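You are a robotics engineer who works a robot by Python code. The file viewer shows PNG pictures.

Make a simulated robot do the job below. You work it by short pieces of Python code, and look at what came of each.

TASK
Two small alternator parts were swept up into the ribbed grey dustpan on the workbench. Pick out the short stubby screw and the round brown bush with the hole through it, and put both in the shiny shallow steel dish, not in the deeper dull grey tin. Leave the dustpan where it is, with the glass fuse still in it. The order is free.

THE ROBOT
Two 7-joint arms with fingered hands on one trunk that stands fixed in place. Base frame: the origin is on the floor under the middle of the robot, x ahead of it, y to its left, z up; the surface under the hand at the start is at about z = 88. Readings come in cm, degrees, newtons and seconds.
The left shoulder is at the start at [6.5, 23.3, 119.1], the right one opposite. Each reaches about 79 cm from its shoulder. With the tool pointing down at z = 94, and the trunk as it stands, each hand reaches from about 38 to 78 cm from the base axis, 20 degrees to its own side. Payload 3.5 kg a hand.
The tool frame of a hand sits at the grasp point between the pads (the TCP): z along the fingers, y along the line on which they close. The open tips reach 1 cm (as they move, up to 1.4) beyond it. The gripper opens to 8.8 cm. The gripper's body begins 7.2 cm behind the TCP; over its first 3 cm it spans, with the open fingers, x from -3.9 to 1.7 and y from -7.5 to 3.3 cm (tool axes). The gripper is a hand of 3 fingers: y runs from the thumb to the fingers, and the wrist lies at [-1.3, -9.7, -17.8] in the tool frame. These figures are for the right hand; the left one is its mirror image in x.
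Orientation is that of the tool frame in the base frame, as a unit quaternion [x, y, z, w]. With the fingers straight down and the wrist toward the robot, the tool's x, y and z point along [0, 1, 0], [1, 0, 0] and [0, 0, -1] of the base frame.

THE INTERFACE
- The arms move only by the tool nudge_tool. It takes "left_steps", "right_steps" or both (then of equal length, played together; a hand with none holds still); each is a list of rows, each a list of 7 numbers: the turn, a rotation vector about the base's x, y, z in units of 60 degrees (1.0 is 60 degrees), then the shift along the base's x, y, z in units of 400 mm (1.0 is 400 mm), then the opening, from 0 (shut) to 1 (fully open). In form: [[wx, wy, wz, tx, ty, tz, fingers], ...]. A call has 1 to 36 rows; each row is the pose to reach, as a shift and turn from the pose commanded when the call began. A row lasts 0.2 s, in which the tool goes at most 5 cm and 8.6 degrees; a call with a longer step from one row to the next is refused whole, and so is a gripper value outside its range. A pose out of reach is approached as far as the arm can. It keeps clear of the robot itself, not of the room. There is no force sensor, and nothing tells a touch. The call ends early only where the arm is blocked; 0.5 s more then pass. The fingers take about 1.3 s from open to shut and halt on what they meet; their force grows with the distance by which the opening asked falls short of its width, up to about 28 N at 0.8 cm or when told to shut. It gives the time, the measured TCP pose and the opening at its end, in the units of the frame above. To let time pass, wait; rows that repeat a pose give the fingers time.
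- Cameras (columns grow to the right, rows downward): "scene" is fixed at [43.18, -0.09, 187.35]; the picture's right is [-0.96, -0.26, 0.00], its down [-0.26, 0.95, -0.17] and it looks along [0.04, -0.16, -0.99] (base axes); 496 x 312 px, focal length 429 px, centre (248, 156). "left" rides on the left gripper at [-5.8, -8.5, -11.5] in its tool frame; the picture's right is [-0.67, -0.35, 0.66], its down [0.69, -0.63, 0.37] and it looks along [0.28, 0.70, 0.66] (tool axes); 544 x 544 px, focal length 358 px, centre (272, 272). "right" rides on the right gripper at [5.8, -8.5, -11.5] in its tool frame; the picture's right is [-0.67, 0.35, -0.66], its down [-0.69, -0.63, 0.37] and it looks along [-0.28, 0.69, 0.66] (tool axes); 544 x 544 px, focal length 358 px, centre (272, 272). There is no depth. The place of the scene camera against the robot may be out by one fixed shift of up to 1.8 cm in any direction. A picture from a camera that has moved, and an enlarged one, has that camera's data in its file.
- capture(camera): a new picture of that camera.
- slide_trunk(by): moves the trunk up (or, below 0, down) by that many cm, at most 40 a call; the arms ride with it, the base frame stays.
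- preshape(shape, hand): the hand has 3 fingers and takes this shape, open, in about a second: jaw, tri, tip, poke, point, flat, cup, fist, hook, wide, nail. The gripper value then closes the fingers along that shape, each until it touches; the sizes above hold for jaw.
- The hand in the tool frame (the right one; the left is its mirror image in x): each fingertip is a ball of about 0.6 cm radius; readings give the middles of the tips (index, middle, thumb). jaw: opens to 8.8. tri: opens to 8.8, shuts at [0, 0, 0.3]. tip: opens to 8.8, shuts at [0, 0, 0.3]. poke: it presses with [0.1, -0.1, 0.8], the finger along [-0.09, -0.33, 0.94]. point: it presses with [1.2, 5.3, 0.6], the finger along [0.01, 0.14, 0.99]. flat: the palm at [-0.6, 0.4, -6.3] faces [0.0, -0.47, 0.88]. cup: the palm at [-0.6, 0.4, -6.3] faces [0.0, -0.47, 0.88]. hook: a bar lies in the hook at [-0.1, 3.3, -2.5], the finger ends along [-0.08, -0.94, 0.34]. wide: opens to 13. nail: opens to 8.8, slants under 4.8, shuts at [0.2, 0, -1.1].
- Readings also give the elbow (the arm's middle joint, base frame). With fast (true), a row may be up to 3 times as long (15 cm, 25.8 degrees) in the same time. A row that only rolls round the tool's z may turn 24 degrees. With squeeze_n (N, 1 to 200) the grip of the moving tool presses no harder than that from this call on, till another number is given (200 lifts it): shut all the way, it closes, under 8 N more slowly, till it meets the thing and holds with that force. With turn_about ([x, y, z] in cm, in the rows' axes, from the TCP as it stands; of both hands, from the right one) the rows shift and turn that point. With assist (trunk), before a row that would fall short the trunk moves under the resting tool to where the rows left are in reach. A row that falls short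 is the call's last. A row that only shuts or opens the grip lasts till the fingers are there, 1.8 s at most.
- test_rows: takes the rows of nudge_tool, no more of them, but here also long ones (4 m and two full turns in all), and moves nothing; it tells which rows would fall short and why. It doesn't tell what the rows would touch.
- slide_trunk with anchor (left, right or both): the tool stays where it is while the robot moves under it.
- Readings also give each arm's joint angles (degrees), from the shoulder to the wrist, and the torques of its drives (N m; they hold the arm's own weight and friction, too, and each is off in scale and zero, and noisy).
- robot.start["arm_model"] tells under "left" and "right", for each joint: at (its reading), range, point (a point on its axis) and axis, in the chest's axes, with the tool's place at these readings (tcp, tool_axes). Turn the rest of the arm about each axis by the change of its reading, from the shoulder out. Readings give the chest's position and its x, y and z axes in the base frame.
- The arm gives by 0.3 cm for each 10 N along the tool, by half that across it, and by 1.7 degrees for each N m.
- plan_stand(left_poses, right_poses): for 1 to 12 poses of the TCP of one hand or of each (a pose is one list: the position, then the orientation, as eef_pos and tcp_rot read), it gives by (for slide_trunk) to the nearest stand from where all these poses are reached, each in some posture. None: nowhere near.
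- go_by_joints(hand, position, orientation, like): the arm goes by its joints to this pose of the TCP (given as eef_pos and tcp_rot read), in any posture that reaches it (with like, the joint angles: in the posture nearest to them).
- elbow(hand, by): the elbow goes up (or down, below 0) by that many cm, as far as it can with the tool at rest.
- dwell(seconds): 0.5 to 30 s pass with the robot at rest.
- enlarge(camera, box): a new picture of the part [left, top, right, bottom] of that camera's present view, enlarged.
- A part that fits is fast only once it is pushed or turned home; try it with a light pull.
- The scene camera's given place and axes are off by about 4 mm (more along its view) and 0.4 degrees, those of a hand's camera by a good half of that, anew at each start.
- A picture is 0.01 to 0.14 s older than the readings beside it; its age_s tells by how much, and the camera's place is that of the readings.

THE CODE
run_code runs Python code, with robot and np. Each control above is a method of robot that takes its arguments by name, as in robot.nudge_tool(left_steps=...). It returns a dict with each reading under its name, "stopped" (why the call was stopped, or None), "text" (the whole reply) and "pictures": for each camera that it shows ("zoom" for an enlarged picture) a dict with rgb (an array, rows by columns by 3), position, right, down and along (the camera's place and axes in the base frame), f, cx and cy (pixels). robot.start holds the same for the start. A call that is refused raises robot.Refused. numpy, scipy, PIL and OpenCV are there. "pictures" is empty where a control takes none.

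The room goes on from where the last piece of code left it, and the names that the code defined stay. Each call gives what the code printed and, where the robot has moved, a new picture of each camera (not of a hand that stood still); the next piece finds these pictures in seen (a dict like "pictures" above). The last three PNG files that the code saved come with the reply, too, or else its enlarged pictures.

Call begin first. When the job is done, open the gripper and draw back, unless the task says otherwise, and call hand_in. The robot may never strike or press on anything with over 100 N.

Request:
begin()

```text
The code runs in /workdir/runs/start0.
time_s: 0.0
left_eef_pos: [49.17, 9.11, 116.2]
left_tcp_rot: [0.706, 0.708, 0.0, 0.001]
left_width: 8.78
left_shape: jaw
left_fingertips: [[-0.49, 4.92, 0.23], [0.9, 5.03, 0.26], [-0.04, -4.99, 0.09]]
left_joint angles: [102.7, 56.2, -62.2, 110.7, 111.7, -113.5, 113.3]
left_joint torques: [11.79, 2.29, 5.4, -2.72, -0.32, -0.13, 0.06]
left_elbow: [31.68, 37.5, 127.94]
right_eef_pos: [50.07, -29.53, 120.59]
right_tcp_rot: [0.708, 0.707, 0.0, -0.001]
right_width: 8.76
right_shape: jaw
right_fingertips: [[0.45, 4.89, 0.22], [-0.97, 4.98, 0.26], [-0.04, -4.98, 0.14]]
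right_joint angles: [120.4, 90.0, -88.4, 107.9, 117.7, -86.3, 70.3]
right_joint torques: [8.37, -0.88, 5.43, -2.06, -0.26, 0.18, -0.03]
right_elbow: [17.76, -48.11, 132.46]
trunk travel left (down, up): [-25.0, 20.5]
chest position: [0.74, -0.14, 117.35]
chest axes: [[0.9934, 0.0001, -0.1146], [0.0, 1.0, 0.0007], [0.1146, -0.0007, 0.9934]]
at 0 s; pictures: scene, right, left
```

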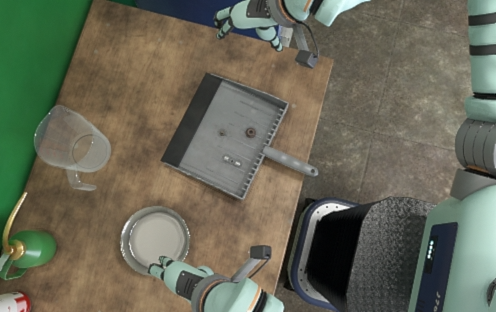

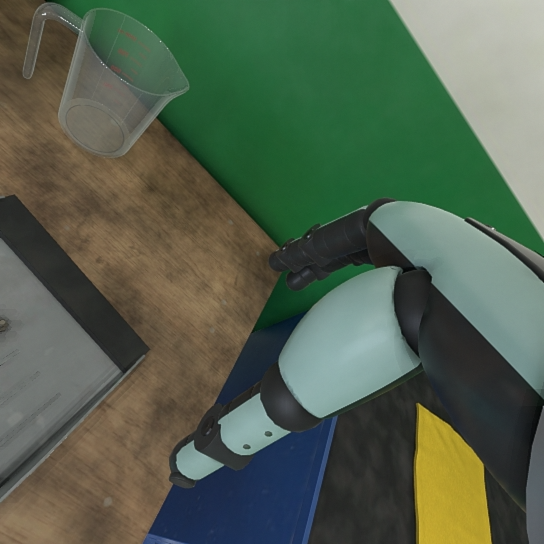

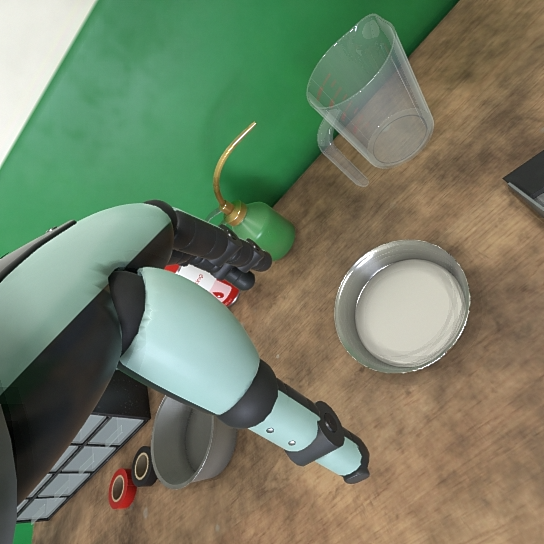

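```python
import json
print({k:(v if k not in('pictures','text','arm_model') else '...') for k,v in robot.start.items()})
print(robot.start['arm_model'])
for c,p in robot.start['pictures'].items():
    print(c,{k:v for k,v in p.items() if k!='rgb'})
r=robot.enlarge(camera='scene',box=[205,110,275,180])
r=robot.enlarge(camera='scene',box=[150,60,330,210])
r=robot.enlarge(camera='left',box=[100,350,270,520])
```

```text
{'stopped': None, 'text': '...', 'time_s': 0.0, 'left_eef_pos': [49.17, 9.11, 116.2], 'left_tcp_rot': [0.706, 0.708, 0.0, 0.001], 'left_width': 8.78, 'left_shape': 'jaw', 'left_fingertips': [[-0.49, 4.92, 0.23], [0.9, 5.03, 0.26], [-0.04, -4.99, 0.09]], 'left_joint angles': [102.7, 56.2, -62.2, 110.7, 111.7, -113.5, 113.3], 'left_joint torques': [11.79, 2.29, 5.4, -2.72, -0.32, -0.13, 0.06], 'left_elbow': [31.68, 37.5, 127.94], 'right_eef_pos': [50.07, -29.53, 120.59], 'right_tcp_rot': [0.708, 0.707, 0.0, -0.001], 'right_width': 8.76, 'right_shape': 'jaw', 'right_fingertips': [[0.45, 4.89, 0.22], [-0.97, 4.98, 0.26], [-0.04, -4.98, 0.14]], 'right_joint angles': [120.4, 90.0, -88.4, 107.9, 117.7, -86.3, 70.3], 'right_joint torques': [8.37, -0.88, 5.43, -2.06, -0.26, 0.18, -0.03], 'right_elbow': [17.76, -48.11, 132.46], 'trunk travel left (down, up)': [-25.0, 20.5], 'chest position': [0.74, -0.14, 117.35], 'chest axes': [[0.9934, 0.0001, -0.1146], [0.0, 1.0, 0.0007], [0.1146, -0.0007, 0.9934]], 'pictures': '...', 'arm_model': '...'}
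{'left': {'at': [102.7, 56.2, -62.15, 110.73, 111.72, -113.5, 113.26], 'range': [[-66.0, 170.0], [-23.0, 147.0], [-147.0, 147.0], [2.0, 144.0], [-164.0, 164.0], [-164.0, 164.0], [-172.0, 172.0]], 'point': [[3.64, 17.38, 0.08], [5.58, 23.4, 2.4], [12.42, 28.38, 5.57], [29.65, 37.61, 13.99], [33.45, 29.39, 17.16], [36.22, 10.57, 21.13], [40.02, 10.57, 17.15]], 'axis': [[0.0008, -0.9555, -0.2949], [-0.2226, -0.2876, 0.9315], [-0.757, -0.5511, -0.351], [0.4837, -0.1116, -0.8681], [-0.1428, 0.9685, -0.204], [-0.9211, 0.341, -0.188], [-0.6906, 0.0001, 0.7232]], 'slides': [False, False, False, False, False, False, False], 'tcp': [47.91, 9.29, 4.59], 'tool_axes': [[-0.0008, 1.0, -0.0009], [0.9932, 0.0009, 0.1163], [0.1163, -0.0008, -0.9932]]}, 'right': {'at': [120.36, 90.0, -88.44, 107.85, 117.73, -86.32, 70.33], 'range': [[-66.0, 170.0], [-23.0, 147.0], [-147.0, 147.0], [2.0, 144.0], [-164.0, 164.0], [-164.0, 164.0], [-172.0, 172.0]], 'point': [[3.64, -17.22, 0.1], [5.35, -23.07, 2.98], [7.64, -30.92, 6.83], [15.32, -47.97, 16.96], [23.07, -43.78, 20.76], [36.53, -30.61, 25.59], [40.33, -30.62, 21.62]], 'axis': [[-0.0009, -0.9551, 0.2962], [0.5079, -0.2556, -0.8227], [0.2536, -0.8683, 0.4263], [-0.5301, 0.2439, 0.8121], [0.6924, 0.6773, 0.2485], [0.9351, -0.2915, 0.2018], [0.6908, -0.0005, -0.723]], 'slides': [False, False, False, False, False, False, False], 'tcp': [48.23, -29.36, 9.06], 'tool_axes': [[0.0001, 1.0, -0.0006], [0.9932, 0.0, 0.1166], [0.1166, -0.0006, -0.9932]]}}
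scene {'position': array([ 4.3180e+01, -9.0000e-02,  1.8735e+02]), 'right': array([-0.9648, -0.2631,  0.    ]), 'down': array([-0.2593,  0.9509, -0.1687]), 'along': array([ 0.0444, -0.1628, -0.9857]), 'f': 428.6, 'cx': 248.0, 'cy': 156.0, 'age_s': 0.024}
right {'position': array([ 41.45, -23.72, 132.09]), 'right': array([ 0.3493, -0.6703,  0.6547]), 'down': array([-0.629 , -0.6856, -0.3663]), 'along': array([ 0.6944, -0.2838, -0.6612]), 'f': 357.7, 'cx': 272.0, 'cy': 272.0, 'age_s': 0.047}
left {'position': array([ 40.47,   3.35, 127.75]), 'right': array([-0.348 , -0.6708, -0.6549]), 'down': array([-0.6309,  0.6843, -0.3657]), 'along': array([ 0.6935,  0.2859, -0.6613]), 'f': 357.7, 'cx': 272.0, 'cy': 272.0, 'age_s': 0.055}
at 0 s; pictures: 002_zoom.png, 003_zoom.png, 004_zoom.png
```

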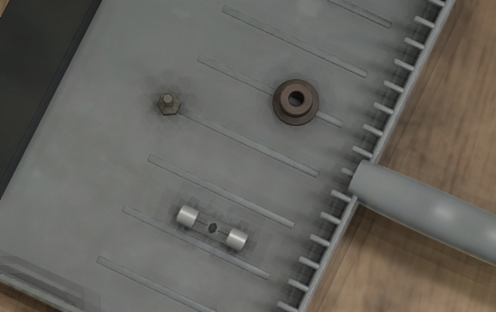

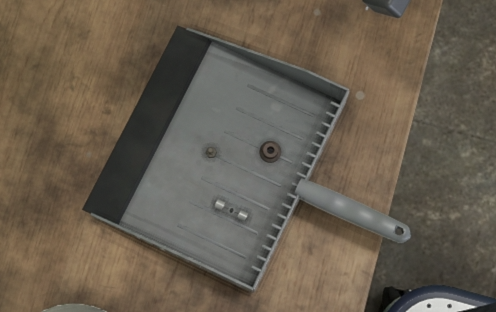

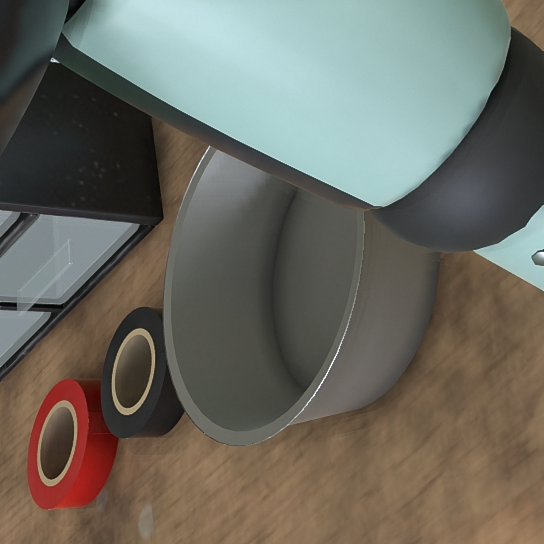

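```python
from scipy.spatial.transform import Rotation as R
from PIL import Image, ImageDraw
import cv2
np.set_printoptions(precision=2,suppress=True)
def ray(p,u,v):
    d=np.array(p['along'])+(u-p['cx'])/p['f']*np.array(p['right'])+(v-p['cy'])/p['f']*np.array(p['down'])
    return np.array(p['position']),d/np.linalg.norm(d)
def onz(p,u,v,z):
    o,d=ray(p,u,v); return o+d*(z-o[2])/d[2]
def proj(p,X):
    d=np.array(X)-p['position']; z=d@p['along']
    return np.array([p['cx']+p['f']*(d@p['right'])/z,p['cy']+p['f']*(d@p['down'])/z])
def tri(obs):
    A=np.zeros((3,3));b=np.zeros(3);rs=[]
    for p,u,v in obs:
        o,d=ray(p,u,v);M=np.eye(3)-np.outer(d,d);A+=M;b+=M@o;rs.append((M,o))
    X=np.linalg.solve(A,b)
    return X,[round(float(np.linalg.norm(M@(X-o))),2) for M,o in rs]
S0=robot.start['pictures']['scene'];L0=robot.start['pictures']['left'];R0=robot.start['pictures']['right']
for n,uv in dict(screw=(222.7,132.3),bush=(250.5,132),fuse=(232,161),dish=(155,238),lipA=(206,72),lipB=(161,162),backA=(288,104),backB=(243,199),handle=(315,172)).items():
    print(n,onz(S0,*uv,88.5))
print(onz(L0,409,312,88.5), tri([(S0,156,238),(L0,409,312)]))
print(tri([(S0,206,72),(R0,149,350)]),tri([(S0,161,162),(R0,14,196),(L0,503,180)]))
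ST={'last':robot.start}
def st(r):
    ST['last']=r; return r
def pose(h):
    r=ST['last']; return np.array(r[h+'_eef_pos'],float),R.from_quat(r[h+'_tcp_rot'])
def show(r,h='right'):
    print('t',r['time_s'],'stopped',r['stopped'],'pos',r[h+'_eef_pos'],'rot',r[h+'_tcp_rot'],'w',r[h+'_width'],r[h+'_shape'],'tips',r[h+'_fingertips'],'\n  q',r[h+'_joint angles'],'tau',r[h+'_joint torques'],'elbow',r[h+'_elbow'])
DOWN=R.from_matrix(np.array([[0,1,0],[1,0,0],[0,0,-1]]).T)
def yaw(a): return R.from_euler('z',a,degrees=True)*DOWN
print(DOWN.as_quat())
```

```text
screw [ 54.89 -20.32  88.5 ]
bush [ 48.58 -22.12  88.5 ]
fuse [ 50.93 -14.29  88.5 ]
dish [63.    7.31 88.5 ]
lipA [ 62.87 -33.65  88.5 ]
lipB [66.85 -9.7  88.5 ]
backA [ 41.73 -31.09  88.5 ]
backB [46.1  -6.43 88.5 ]
handle [ 31.61 -16.87  88.5 ]
[60.64  7.7  88.5 ] (array([64.06,  8.08, 81.9 ]), [0.34, 0.34])
(array([ 63.29, -34.28,  84.71]), [0.68, 0.68]) (array([66.31, -9.56, 87.59]), [0.77, 0.68, 0.31])
[0.71 0.71 0.   0.  ]
at 0 s; pictures: none, as the robot has not moved
```

```python
GRIP={'left':1.0,'right':1.0}
def rows_to(h,pos=None,rot=None,g=None,step=3.0,astep=6.0,hold=0):
    p0,r0=pose(h)
    dp=np.zeros(3) if pos is None else np.array(pos,float)-p0
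    w=np.zeros(3) if rot is None else np.degrees((rot*r0.inv()).as_rotvec())
    n=int(max(1,np.ceil(np.linalg.norm(dp)/step),np.ceil(np.linalg.norm(w)/astep)))
    gg=GRIP[h] if g is None else g
    rows=[list(w*(i/n)/60)+list(dp*(i/n)/40)+[gg] for i in range(1,n+1)]
    rows+= [rows[-1]]*hold
    return [[float(x) for x in r] for r in rows]
def move(h,pos=None,rot=None,g=None,step=3.0,astep=6.0,hold=0,quiet=False,**kw):
    rows=rows_to(h,pos,rot,g,step,astep,hold)
    if g is not None: GRIP[h]=g
    r=st(robot.nudge_tool(**{h+'_steps':rows},**kw))
    if not quiet: show(r,h)
    return r
def rel(h,d,g=None,step=3.0,hold=0,quiet=False,**kw):
    d=np.array(d,float); n=int(max(1,np.ceil(np.linalg.norm(d)/step-1e-6)))
    if g is not None: GRIP[h]=g
    rows=[[0,0,0]+[float(x) for x in d*(i/n)/40]+[float(GRIP[h])] for i in range(1,n+1)]
    rows+=[rows[-1]]*hold
    r=st(robot.nudge_tool(**{h+'_steps':rows},**kw))
    if not quiet: show(r,h)
    return r
def cap(c): 
    r=robot.capture(camera=c); return r['pictures'][c]
def zoom(c,box):
    r=robot.enlarge(camera=c,box=[int(round(b)) for b in box]); return r['pictures']['zoom']
def zoomat(c,p,X,half):
    u,v=proj(p,X); H,W=p['rgb'].shape[:2]
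    u=np.clip(u,half,W-half); v=np.clip(v,half,H-half)
    return zoom(c,[u-half,v-half,u+half,v+half])
r=st(robot.preshape(shape='nail',hand='right')); show(r)
print(robot.test_rows(right_steps=rows_to('right',[50,-24,104],DOWN))['text'])
r=move('right',[50,-24,104],DOWN)
print(r['pictures'].keys())
```

```text
t 0.9 stopped None pos [50.08, -29.54, 120.62] rot [0.708, 0.707, 0.001, -0.002] w 8.77 nail tips [[0.03, 4.88, 0.17], [-0.69, -0.27, -3.5], [-0.04, -4.98, 0.14]] 
  q [120.4, 90.0, -88.4, 107.7, 117.9, -86.4, 70.3] tau [8.27, -1.1, 5.43, -2.19, -0.26, 0.19, -0.03] elbow [17.76, -48.11, 132.46]
every row is in reach
right fingertips at the last pose, as now bent (base frame): [[54.7, -23.9, 103.9], [49.5, -24.7, 107.6], [44.8, -23.9, 104.0]]
t 3.2 stopped None pos [49.86, -23.79, 104.1] rot [0.707, 0.707, -0.003, 0.002] w 8.77 nail tips [[0.03, 4.88, 0.17], [-0.75, -0.24, -3.88], [-0.04, -4.98, 0.14]] 
  q [104.5, 82.0, -95.0, 122.1, 86.2, -70.3, 91.6] tau [9.86, 1.26, 5.39, -1.1, -0.31, 0.03, -0.01] elbow [22.51, -47.05, 128.64]
dict_keys([])
at 3 s; pictures: scene, right
```

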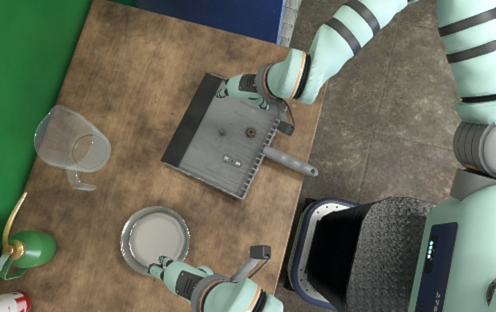

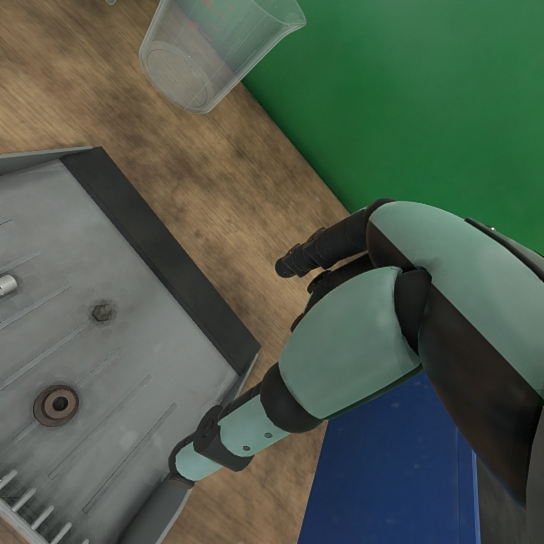

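```python
A=cap('right')
A1=zoom('right',[58,268,148,358]); A2=zoom('right',[12,360,102,450])
print({k:v for k,v in A1.items() if k!='rgb'})
Sz=zoom('scene',[212,107,264,159])
```

```text
{'position': array([ 41.42, -17.89, 115.57]), 'right': array([ 0.35, -0.67,  0.66]), 'down': array([-0.63, -0.69, -0.36]), 'along': array([ 0.69, -0.29, -0.66]), 'f': 2162.0, 'cx': 1293.5, 'cy': 24.2, 'age_s': 0.034}
at 3 s; pictures: 010_zoom.png, 011_zoom.png, 012_zoom.png
```

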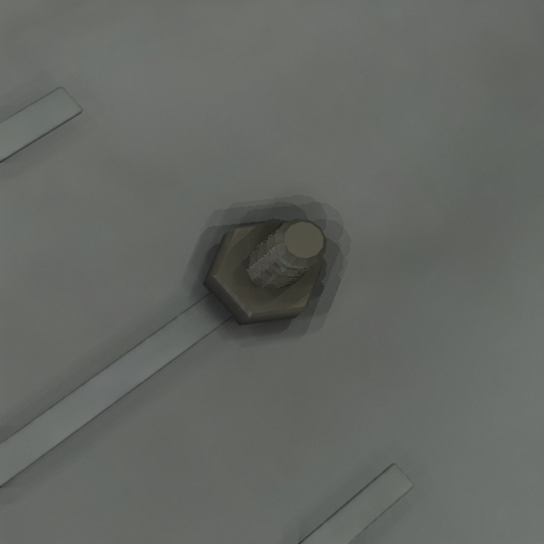

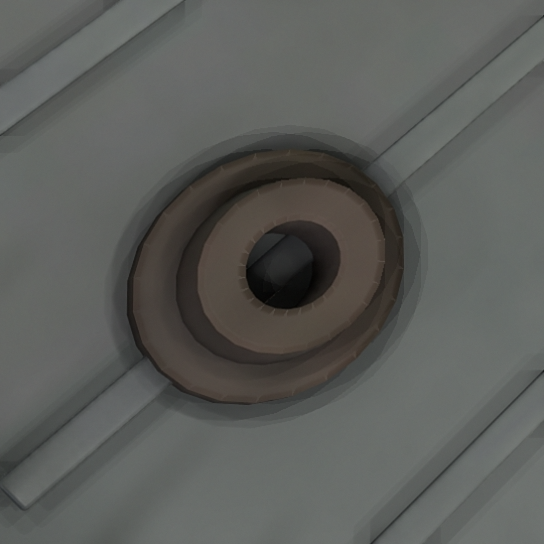

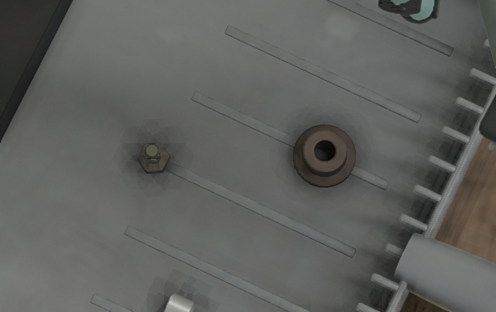

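```python
r=move('right',[43,-25,99],DOWN)
B=cap('right')
B1=zoomat('right',B,[54.9,-20.3,89],45); B2=zoomat('right',B,[48.6,-22.1,89],45)
```

```text
t 4.3 stopped None pos [42.96, -25.13, 99.06] rot [0.707, 0.707, 0.001, 0.0] w 8.77 nail tips [[0.03, 4.88, 0.17], [-0.75, -0.24, -3.88], [-0.04, -4.98, 0.14]] 
  q [96.6, 89.7, -97.0, 137.7, 71.5, -69.7, 102.8] tau [7.7, 1.73, 4.58, -0.69, -0.25, 0.07, -0.06] elbow [19.18, -49.55, 126.45]
at 4 s; pictures: scene, right, 015_zoom.png, 016_zoom.png
```

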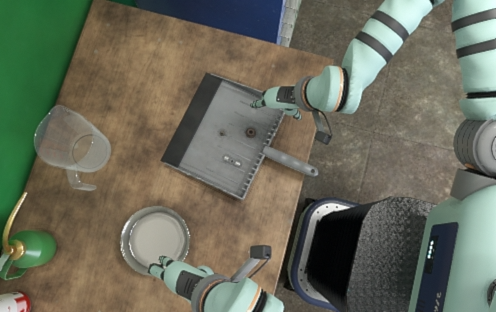

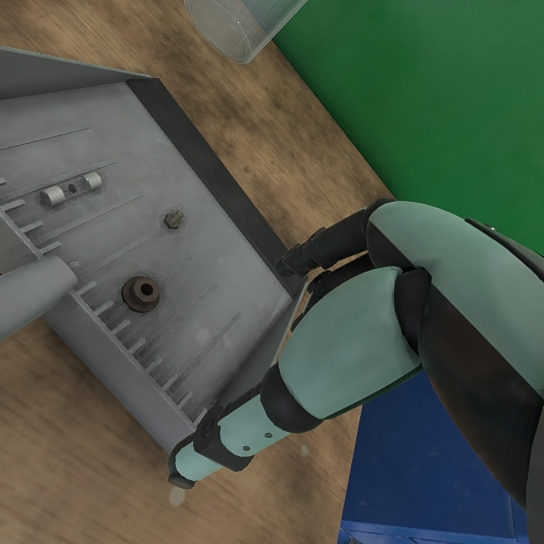

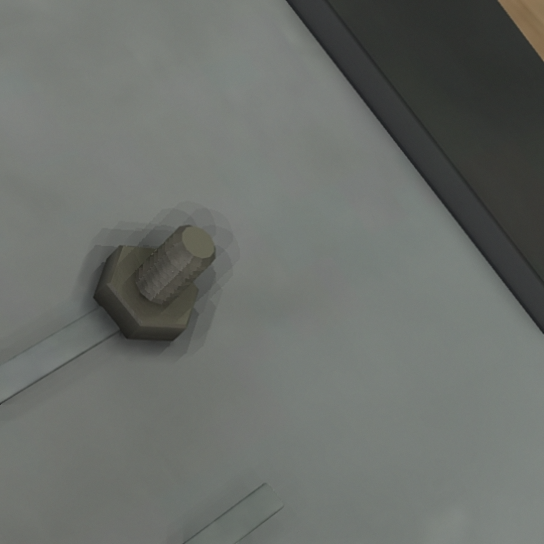

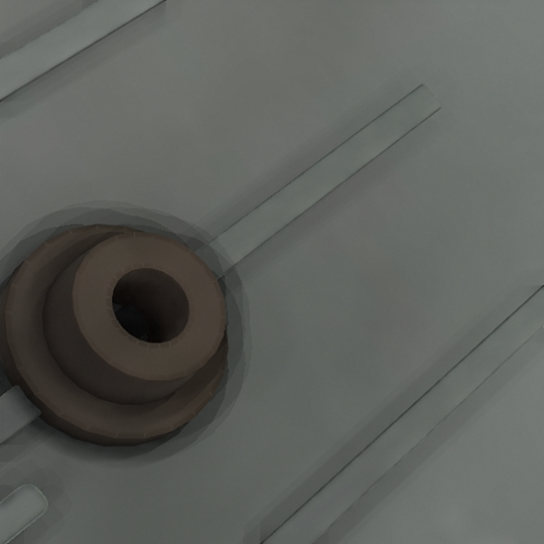

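```python
print('screw top',tri([(A1,304,240),(B1,198,243)]))
print('bush top',tri([(A2,293,265),(B2,150,305)]))
print('rib end',tri([(A1,403,475),(B1,274,494)]), tri([(A1,403,475),(B2,432,96)]))
print('with scene', onz(Sz,152,152,90), onz(Sz,324,150,90))
print('lip corner L',tri([(A,102,148),(B,158,78)]))
# sizes
sc,_=tri([(A1,304,240),(B1,198,243)]); bu,_=tri([(A2,293,265),(B2,150,305)])
for uv in [(285,240),(323,240),(304,222),(304,258)]: print(onz(A1,*uv,sc[2])-sc)
for uv in [(197,265),(385,255),(293,178),(285,353)]: print(onz(A2,*uv,bu[2])-bu)
```

```text
screw top (array([ 53.65, -19.31,  89.72]), [0.06, 0.06])
bush top (array([ 47.1 , -21.24,  89.31]), [0.05, 0.05])
rib end (array([ 52.82, -22.24,  88.2 ]), [0.05, 0.05]) (array([ 52.83, -22.25,  88.19]), [0.06, 0.06])
with scene [ 54.87 -19.97  90.  ] [ 48.46 -21.8   90.  ]
lip corner L (array([65.99, -9.12, 87.67]), [0.01, 0.01])
[-0.16  0.22  0.  ]
[ 0.14 -0.1   0.  ]
[0.16 0.2  0.  ]
[-0.18 -0.08  0.  ]
[-0.48  0.77  0.  ]
[ 0.54 -0.61  0.  ]
[0.63 0.63 0.  ]
[-0.68 -0.46  0.  ]
at 4 s; pictures: none, as the robot has not moved
```

```python
# hex corners, top of head
for z in (88.6,):
    P=[onz(B1,*uv,z) for uv in [(120,246),(105,283),(139,325),(185,327),(198,288)]]
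    for p in P: print(p, np.linalg.norm(p[:2]-sc[:2]), np.degrees(np.arctan2(p[1]-sc[1],p[0]-sc[0])))
print('head corner',tri([(A1,213,277),(B1,105,283)]),tri([(A1,250,313),(B1,139,325)]))
for uv in [(128,305),(403,250),(285,150),(240,404)]: print(onz(A2,*uv,88.5)-bu)
rows=rows_to('right',[50,-21,99],yaw(80))
print(robot.test_rows(right_steps=rows)['text'])
r=move('right',[50,-21,99],yaw(80))
for g in (0.5,0.4,0.3,0.2):
    r=rel('right',[0,0,0],g=g,hold=2)
```

```text
[ 53.71 -18.73  88.6 ] 0.5877414452053809 83.6680480572732
[ 53.09 -18.93  88.6 ] 0.6747279303079756 145.40909923066343
[ 52.98 -19.58  88.6 ] 0.7194654443135465 -158.06319594142164
[ 53.49 -20.    88.6 ] 0.7059723094808675 -102.83118065406426
[ 54.13 -19.78  88.6 ] 0.6686740831977128 -43.739948363836305
head corner (array([ 53.1 , -18.88,  88.58]), [0.05, 0.05]) (array([ 53.1 , -19.52,  88.44]), [0.06, 0.06])
[-0.94  0.94 -0.81]
[ 0.87 -0.84 -0.81]
[ 1.    0.81 -0.81]
[-1.11 -0.56 -0.81]
every row is in reach
right fingertips at the last pose, as now bent (base frame): [[50.8, -16.1, 98.7], [50.7, -21.4, 102.8], [49.1, -25.9, 98.8]]
t 7.4 stopped None pos [50.07, -21.1, 98.93] rot [0.084, 0.996, 0.002, -0.002] w 8.77 nail tips [[0.03, 4.88, 0.17], [-0.75, -0.24, -3.88], [-0.04, -4.98, 0.14]] 
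  q [85.7, 74.1, -82.9, 96.3, 143.8, -61.0, -37.6] tau [11.72, 4.81, 5.77, -0.37, 0.13, 0.36, -0.01] elbow [25.69, -46.47, 122.66]
t 9.0 stopped None pos [50.07, -21.07, 98.86] rot [0.087, 0.996, 0.002, -0.002] w 4.27 nail tips [[0.0, 2.81, -0.98], [-0.85, -0.31, -4.03], [0.16, -2.87, -1.03]] 
  q [85.8, 74.2, -83.0, 96.4, 143.7, -60.8, -37.4] tau [11.25, 4.2, 5.87, -0.69, 0.19, 0.28, -0.02] elbow [25.69, -46.47, 122.66]
t 10.3 stopped None pos [50.07, -21.07, 98.86] rot [0.087, 0.996, 0.002, -0.002] w 3.4 nail tips [[0.16, 2.3, -1.02], [-0.85, -0.31, -4.03], [0.07, -2.41, -1.08]] 
  q [85.8, 74.2, -83.0, 96.4, 143.7, -60.8, -37.4] tau [11.39, 4.37, 5.88, -0.74, 0.2, 0.24, -0.02] elbow [25.69, -46.47, 122.66]
t 11.4 stopped None pos [50.07, -21.07, 98.86] rot [0.087, 0.996, 0.002, -0.002] w 2.6 nail tips [[0.1, 1.88, -1.08], [-0.69, -0.31, -3.99], [0.13, -1.95, -1.1]] 
  q [85.8, 74.2, -83.0, 96.4, 143.7, -60.8, -37.4] tau [11.27, 4.24, 5.85, -0.57, 0.21, 0.29, -0.02] elbow [25.69, -46.47, 122.66]
t 12.8 stopped None pos [50.07, -21.07, 98.86] rot [0.087, 0.996, 0.002, -0.002] w 1.75 nail tips [[0.18, 1.46, -1.08], [-0.69, -0.31, -3.99], [0.14, -1.59, -1.13]] 
  q [85.8, 74.2, -83.0, 96.4, 143.7, -60.8, -37.4] tau [11.2, 4.45, 5.83, -0.58, 0.19, 0.25, -0.01] elbow [25.69, -46.47, 122.66]
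at 13 s; pictures: scene, right
```

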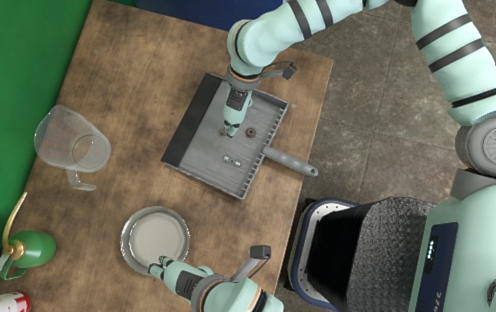

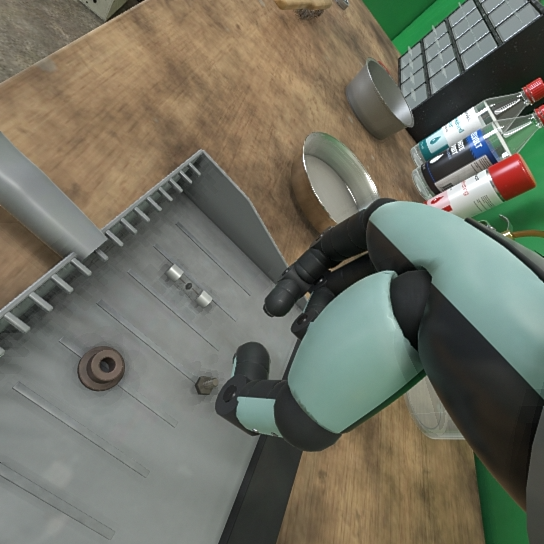

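```python
C=cap('right')
C1=zoomat('right',C,sc,45); C2=zoomat('right',C,bu,45)
print(proj(C1,sc),proj(C2,bu))
C3=zoom('right',[210,270,330,390])
p0,r0=pose('right')
for t in ST['last']['right_fingertips']: print(proj(C3,p0+r0.apply(t)))
```

```text
[272.11 273.27] [269.28 271.7 ]
[313.5 156.2]
[560.93 272.63]
[197.74 412.  ]
at 13 s; pictures: 026_zoom.png, 027_zoom.png, 028_zoom.png
```

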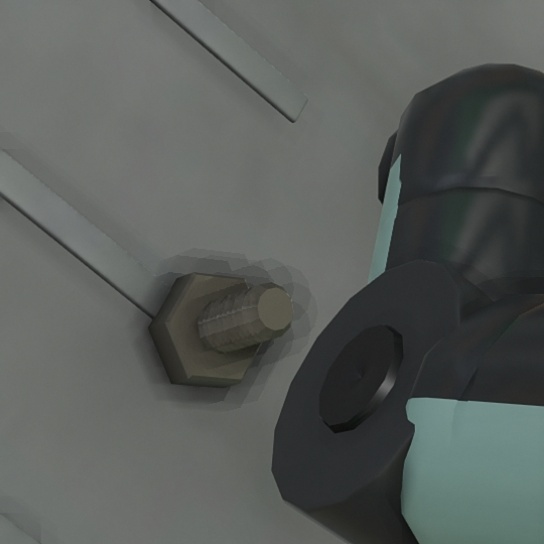

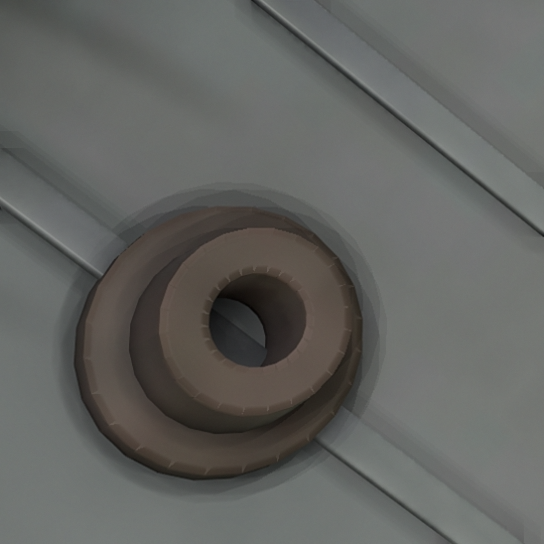

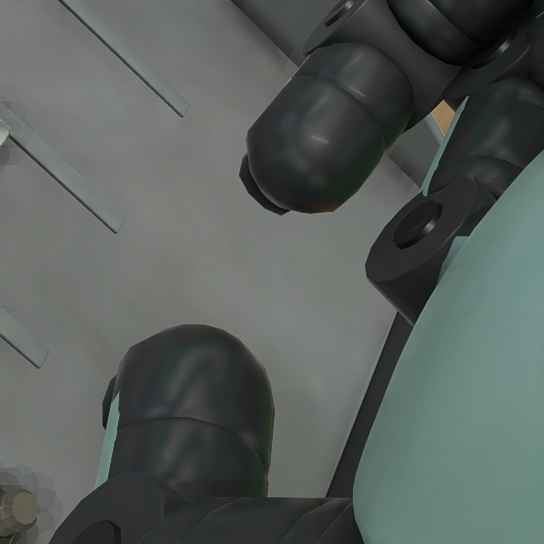

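```python
print('screw',tri([(A1,304,240),(B1,198,243),(C1,275,309)]),tri([(A1,304,240),(C1,275,309)]),tri([(B1,198,243),(C1,275,309)]))
print('bush',tri([(A2,293,265),(B2,150,305),(C2,258,319)]),tri([(A2,293,265),(C2,258,319)]),tri([(B2,150,305),(C2,258,319)]))
print('rib',tri([(A1,70,100),(C1,300,110)]))
Dz=zoom('right',[270,110,400,240])
Ds=zoom('scene',[100,195,210,285])
Dl=zoom('left',[320,225,485,390])
```

```text
screw (array([ 54.04, -19.36,  89.19]), [0.16, 0.08, 0.09]) (array([ 54.14, -19.31,  88.91]), [0.11, 0.11]) (array([ 54.15, -19.39,  89.16]), [0.03, 0.03])
bush (array([ 47.36, -21.35,  88.65]), [0.15, 0.12, 0.09]) (array([ 47.39, -21.32,  88.23]), [0.06, 0.06]) (array([ 47.42, -21.4 ,  88.67]), [0.08, 0.08])
rib (array([ 54.37, -16.16,  87.3 ]), [0.11, 0.11])
at 13 s; pictures: 029_zoom.png, 030_zoom.png, 031_zoom.png
```

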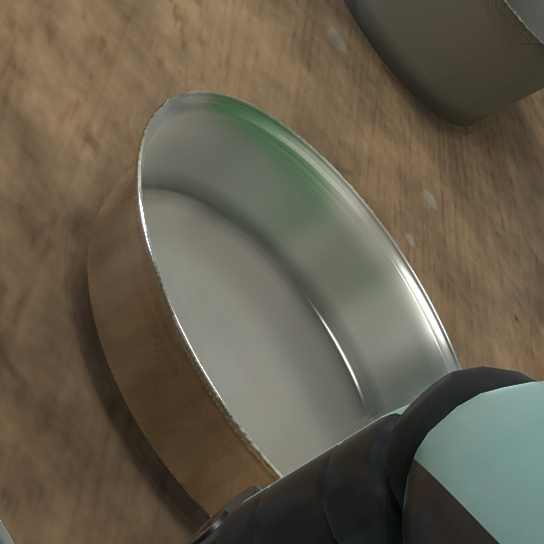

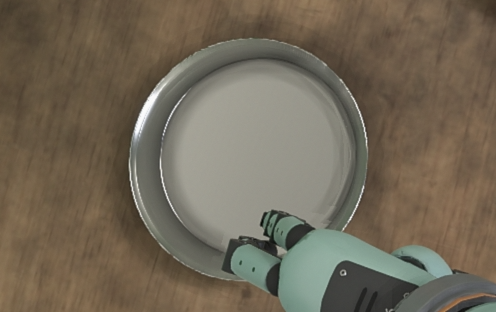

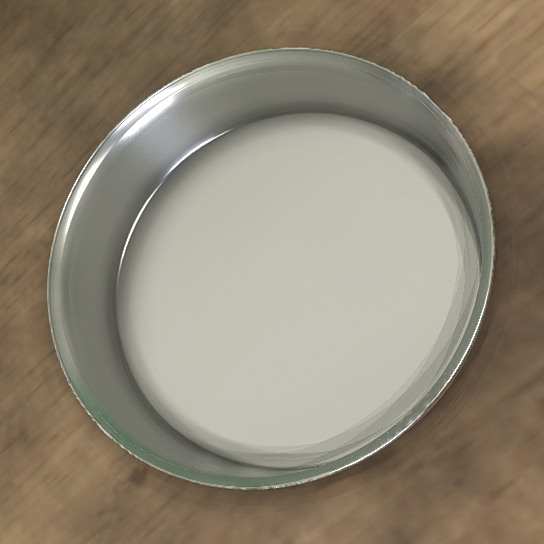

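```python
print('back-left corner top',tri([(C,202,151),(S0,243,199)]))
print('handle root',tri([(C,103,243),(B,57,258)]))
for uv in [(0,312),(75,255),(150,190),(202,151)]: print(onz(C,*uv,92.5))
# dish rim fit with left + right + scene
from scipy.optimize import least_squares
rimL=[(49,290),(110,132),(200,62),(290,47),(400,78),(470,150),(494,235),(470,345),(400,430),(255,489),(140,460),(75,385)]
rimR=[(190,92),(142,145),(142,220),(175,320),(225,410),(280,478),(260,110),(340,175),(410,265),(458,365)]
def f(x):
    res=[]
    for p,pts in ((Dl,rimL),(Dz,rimR)):
        for uv in pts: res.append(np.linalg.norm(onz(p,*uv,x[2])[:2]-x[:2])-x[3])
    return res
s=least_squares(f,[62,8,91,7]); print('dish rim',s.x,np.abs(s.fun).max()); dish=s.x
r=move('right',[55,-20.5,94],yaw(80),g=0.3)
D=cap('right')
D1=zoomat('right',D,[54.05,-19.36,89],50); D2=zoomat('right',D,[47.36,-21.35,88.7],50)
```

```text
back-left corner top (array([45.33, -6.11, 92.91]), [0.64, 0.64])
handle root (array([ 43.26, -16.91,  92.26]), [0.16, 0.16])
[ 41.61 -22.79  92.5 ]
[ 42.46 -18.69  92.5 ]
[ 43.44 -12.06  92.5 ]
[44.73 -5.59 92.5 ]
dish rim [60.66  7.82 92.29  7.5 ] 0.1960294676337142
t 13.8 stopped None pos [54.91, -20.3, 94.13] rot [0.086, 0.996, 0.0, -0.001] w 2.65 nail tips [[0.12, 1.88, -1.0], [-0.69, -0.31, -3.99], [0.12, -2.0, -1.05]] 
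  q [83.4, 63.7, -84.2, 81.0, 145.7, -61.5, -45.0] tau [13.08, 5.25, 5.48, -0.48, 0.21, 0.26, 0.0] elbow [29.69, -43.14, 119.23]
at 14 s; pictures: scene, right, 034_zoom.png, 035_zoom.png
```

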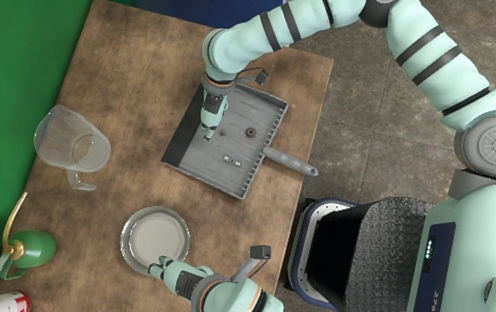

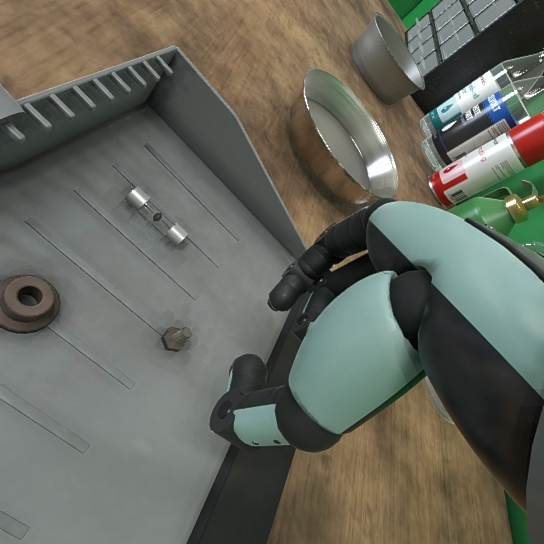

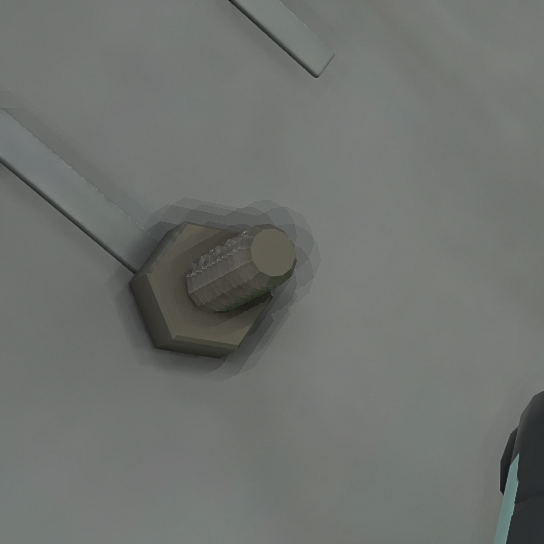

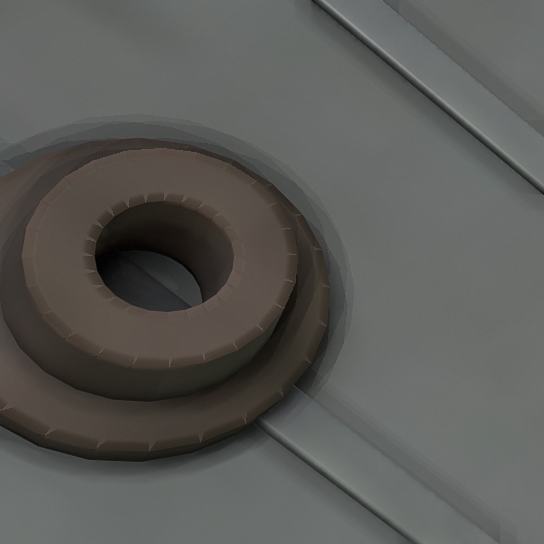

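```python
r=move('right',[48,-21.5,95.0],yaw(80))
E=cap('right')
E1=zoomat('right',E,[54.05,-19.36,89],50); E2=zoomat('right',E,[47.36,-21.35,88.7],50)
```

```text
t 14.9 stopped None pos [48.01, -21.58, 95.04] rot [0.088, 0.996, 0.0, 0.003] w 2.65 nail tips [[0.12, 1.88, -1.0], [-0.69, -0.31, -3.99], [0.12, -2.0, -1.05]] 
  q [82.4, 75.9, -86.0, 101.2, 139.2, -53.2, -40.9] tau [10.45, 3.92, 5.99, -0.46, 0.2, 0.23, -0.07] elbow [24.81, -47.47, 121.62]
at 15 s; pictures: scene, right, 039_zoom.png, 040_zoom.png
```

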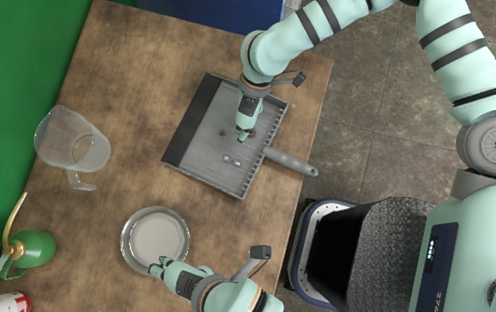

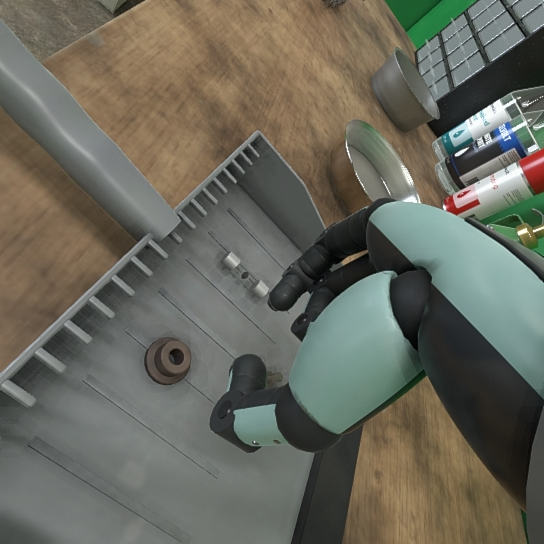

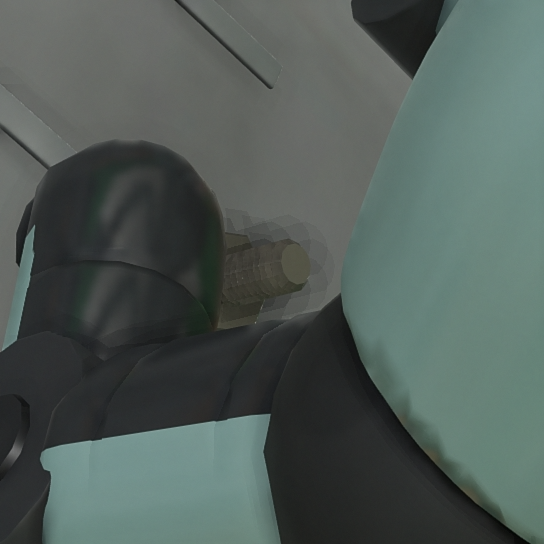

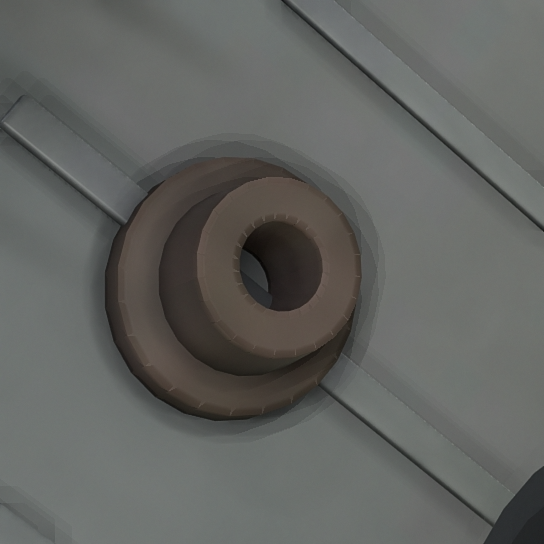

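```python
OBS={'screw':[(0,A1,304,240),(1,B1,198,243),(2,C1,275,309),(3,D1,272,252),(4,E1,294,265)],
'bush':[(0,A2,293,265),(1,B2,150,305),(2,C2,258,319),(3,D2,163,254),(4,E2,279,265)],
'rib1':[(0,A1,73,100),(2,C1,301,111),(3,D1,326,65),(4,E1,277,76)],
'rib2':[(0,A1,403,475),(1,B1,274,494),(1,B2,432,96),(2,C,175,426),(3,D,133,386)],
'rib3':[(0,A2,14,499),(2,C,60,339),(4,E2,12,110)],
'corner':[(2,C,202,151),(3,D,176,47),(4,E,258,130)]}
for k,o in OBS.items(): print(k,tri([x[1:] for x in o]), tri([x[1:] for x in o if x[0]>=2]) if sum(x[0]>=2 for x in o)>1 else '')
def corr(p,m,v=np.zeros(6)):
    M=np.array([p['right'],p['down'],p['along']]).T
    M2=M@R.from_rotvec(np.radians(m[3:]+v[3:])).as_matrix()
    q=dict(p); q['position']=np.array(p['position'])+M@(m[:3]+v[:3]); q['right'],q['down'],q['along']=M2.T
    return q
def BA(OBS,nv):
    names=list(OBS); X0=np.array([tri([x[1:] for x in OBS[k]])[0] for k in names])
    def f(x):
        m=x[:6];V=x[6:6+6*nv].reshape(nv,6);X=x[6+6*nv:].reshape(-1,3)
        res=list(m[:3]/0.15)+list(m[3:]/0.2)+list((V[:,:3]/0.06).ravel())+list((V[:,3:]/0.15).ravel())
        for k,XX in zip(names,X):
            for i,p,u,v in OBS[k]:
                res+=list((proj(corr(p,m,V[i]),XX)-[u,v])/(2.5 if p['f']>400 else 1.0))
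        return res
    s=least_squares(f,np.r_[np.zeros(6+6*nv),X0.ravel()])
    cov=np.linalg.inv(s.jac.T@s.jac); sd=np.sqrt(np.diag(cov))
    print('mount',s.x[:6],'cost',s.cost); print(s.x[6:6+6*nv].reshape(nv,6))
    X=s.x[6+6*nv:].reshape(-1,3)
    for k,XX,e in zip(names,X,sd[6+6*nv:].reshape(-1,3)): print(k,XX,e)
    return s.x[:6],dict(zip(names,X)),s.x[6:6+6*nv].reshape(nv,6)
mount,PT,VV=BA(OBS,5)
```

```text
screw (array([ 53.92, -19.38,  89.39]), [0.16, 0.03, 0.15, 0.09, 0.1]) (array([ 53.62, -19.72,  90.  ]), [0.08, 0.03, 0.05])
bush (array([ 47.25, -21.37,  88.88]), [0.15, 0.11, 0.16, 0.16, 0.07]) (array([ 47.13, -21.67,  89.5 ]), [0.08, 0.02, 0.06])
rib1 (array([ 54.17, -16.29,  87.81]), [0.14, 0.16, 0.08, 0.11]) (array([ 53.87, -16.71,  88.46]), [0.08, 0.02, 0.07])
rib2 (array([ 53.17, -22.4 ,  87.64]), [0.17, 0.1, 0.09, 0.2, 0.09]) (array([ 52.72, -22.81,  88.77]), [0.08, 0.08])
rib3 (array([ 44.53, -20.87,  87.52]), [0.07, 0.14, 0.13]) (array([ 44.38, -21.39,  88.86]), [0.07, 0.07])
corner (array([44.62, -5.82, 92.76]), [0.11, 0.01, 0.11]) (array([44.62, -5.82, 92.76]), [0.11, 0.01, 0.11])
mount [ 0.17 -0.    0.17  0.11  0.12  0.05] cost 7.731668169690131
[[ 0.04  0.02 -0.01 -0.03  0.1  -0.05]
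 [ 0.01 -0.02 -0.01  0.07  0.02  0.02]
 [-0.02 -0.03  0.03  0.1  -0.04  0.06]
 [-0.    0.01  0.02 -0.02 -0.01  0.03]
 [-0.    0.02  0.01 -0.06 -0.01 -0.03]]
screw [ 53.81 -19.5   89.99] [0.09 0.07 0.23]
bush [ 47.33 -21.43  89.45] [0.06 0.06 0.23]
rib1 [ 54.06 -16.5   88.47] [0.1  0.09 0.25]
rib2 [ 53.06 -22.43  88.35] [0.09 0.07 0.26]
rib3 [ 44.64 -20.99  88.46] [0.07 0.07 0.25]
corner [44.82 -5.45 92.7 ] [0.09 0.3  0.27]
at 15 s; pictures: none, as the robot has not moved
```

```python
rows=rows_to('left',[45,27,116],yaw(-40))
print(robot.test_rows(left_steps=rows)['text'])
r=move('left',[45,27,116],yaw(-40))
r=rel('right',[0,0,0],g=0.41,hold=2)
def tipmid(h='right'):
    t=np.array(ST['last'][h+'_fingertips']); return (t[0]+t[2])/2
def tips_world(h='right'):
    p,rr=pose(h); return p+rr.apply(np.array(ST['last'][h+'_fingertips']))
def goto_mid(X,rot,**kw):
    return move('right',np.array(X)-rot.apply(tipmid()),rot,**kw)
bu=PT['bush']; sc=PT['screw']
r=goto_mid([bu[0],bu[1],91.0],yaw(80),step=1.5)
print(tips_world())
F=cap('right'); F2=zoom('right',[170,250,330,410])
print(onz(corr(F2,mount),272,272,89.45), proj(corr(F2,mount),bu))
```

```text
every row is in reach
left fingertips at the last pose, as now bent (base frame): [[48.3, 23.6, 115.9], [49.3, 24.6, 115.8], [41.0, 30.3, 116.0]]
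t 16.8 stopped None pos [44.91, 27.02, 115.93] rot [0.906, 0.423, 0.002, 0.0] w 8.78 jaw tips [[-0.49, 4.92, 0.23], [0.9, 5.03, 0.26], [-0.04, -4.99, 0.09]] 
  q [65.6, 89.3, -28.5, 113.3, 130.4, -88.5, 31.6] tau [8.4, 5.6, 4.99, -2.31, 0.08, 0.17, 0.08] elbow [17.38, 51.39, 122.79]
t 18.4 stopped None pos [47.92, -21.61, 94.85] rot [0.086, 0.996, 0.0, 0.001] w 3.6 nail tips [[0.12, 2.44, -1.03], [-0.69, -0.31, -3.99], [0.17, -2.57, -1.11]] 
  q [82.9, 76.2, -85.8, 101.3, 139.6, -53.7, -40.6] tau [10.26, 4.07, 5.97, -0.5, 0.24, 0.27, -0.05] elbow [25.16, -47.61, 121.42]
t 19.6 stopped None pos [47.63, -21.43, 89.88] rot [0.086, 0.996, 0.0, 0.0] w 3.6 nail tips [[0.12, 2.44, -1.03], [-0.69, -0.31, -3.99], [0.17, -2.57, -1.11]] 
  q [77.4, 72.8, -87.5, 99.5, 135.7, -47.4, -45.3] tau [11.28, 5.59, 5.34, 0.09, 0.12, 0.31, 0.0] elbow [25.14, -47.26, 118.92]
[[ 47.93 -19.01  90.91]
 [ 48.26 -21.85  93.87]
 [ 47.02 -23.93  90.99]]
[ 47.54 -20.65  89.45] [243.02 316.28]
at 20 s; pictures: scene, right, left, 047_zoom.png
```

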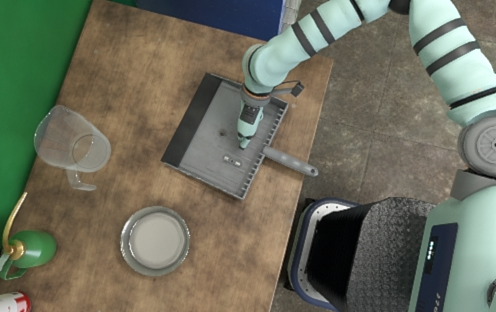

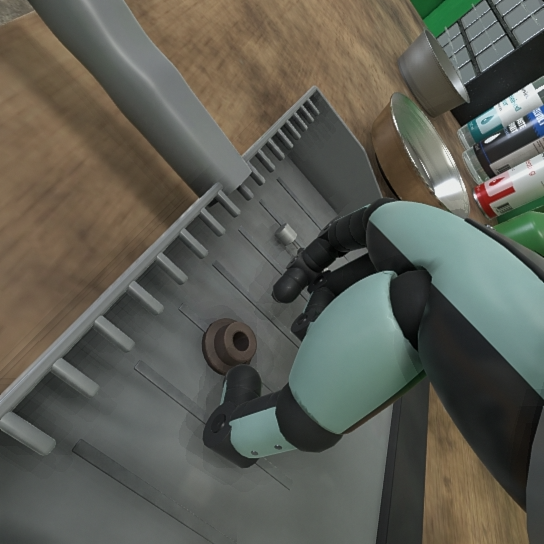

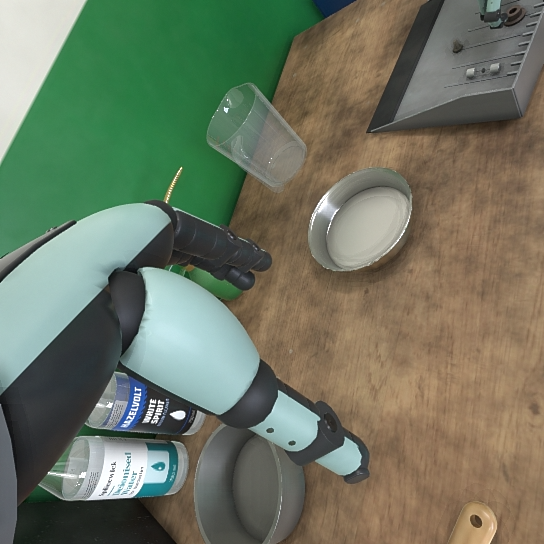

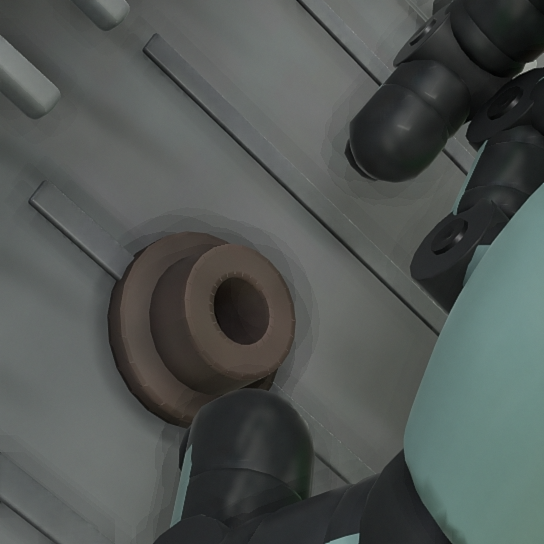

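```python
print(onz(corr(F2,mount),241,310,89.45))
r=rel('right',[-0.13,0.06,-1.3],step=0.7); print(tips_world()[[0,2]].mean(0))
for i in range(3):
    r=rel('right',[0,0,-0.2]); print(tips_world()[[0,2]].mean(0))
G=cap('right'); G2=zoom('right',[190,240,330,380])
print(proj(corr(G2,mount),bu))
```

```text
[ 47.28 -21.37  89.45]
t 20.2 stopped None pos [47.52, -21.37, 88.72] rot [0.087, 0.996, 0.0, 0.001] w 3.6 nail tips [[0.12, 2.44, -1.03], [-0.69, -0.31, -3.99], [0.17, -2.57, -1.11]] 
  q [76.0, 72.0, -87.5, 99.0, 134.7, -46.3, -46.1] tau [11.05, 5.59, 5.61, 0.26, 0.08, 0.3, -0.02] elbow [25.91, -46.89, 118.62]
[ 47.36 -21.41  89.79]
t 20.7 stopped None pos [47.46, -21.41, 88.45] rot [0.086, 0.996, 0.0, 0.001] w 3.6 nail tips [[0.12, 2.44, -1.03], [-0.69, -0.31, -3.99], [0.17, -2.57, -1.11]] 
  q [75.7, 71.8, -87.4, 98.8, 134.6, -46.1, -46.4] tau [10.64, 4.94, 5.5, 0.06, 0.13, 0.28, -0.01] elbow [25.61, -46.77, 118.45]
[ 47.3  -21.45  89.52]
t 21.4 stopped None pos [47.5, -21.45, 88.48] rot [0.086, 0.996, 0.0, 0.001] w 3.6 nail tips [[0.12, 2.44, -1.03], [-0.69, -0.31, -3.99], [0.17, -2.57, -1.11]] 
  q [75.5, 71.7, -87.4, 98.6, 134.6, -46.0, -46.6] tau [10.35, 4.65, 5.62, -0.18, 0.1, 0.34, -0.07] elbow [25.74, -46.39, 118.02]
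[ 47.34 -21.49  89.55]
t 21.9 stopped None pos [47.31, -21.46, 88.11] rot [0.086, 0.996, 0.0, 0.001] w 3.6 nail tips [[0.12, 2.44, -1.03], [-0.69, -0.31, -3.99], [0.17, -2.57, -1.11]] 
  q [75.2, 71.5, -87.3, 98.4, 134.5, -45.9, -46.8] tau [10.74, 5.0, 5.49, 0.03, 0.13, 0.26, -0.02] elbow [25.67, -46.63, 118.21]
[ 47.15 -21.5   89.18]
[310.98 348.69]
at 22 s; pictures: scene, right, 054_zoom.png
```

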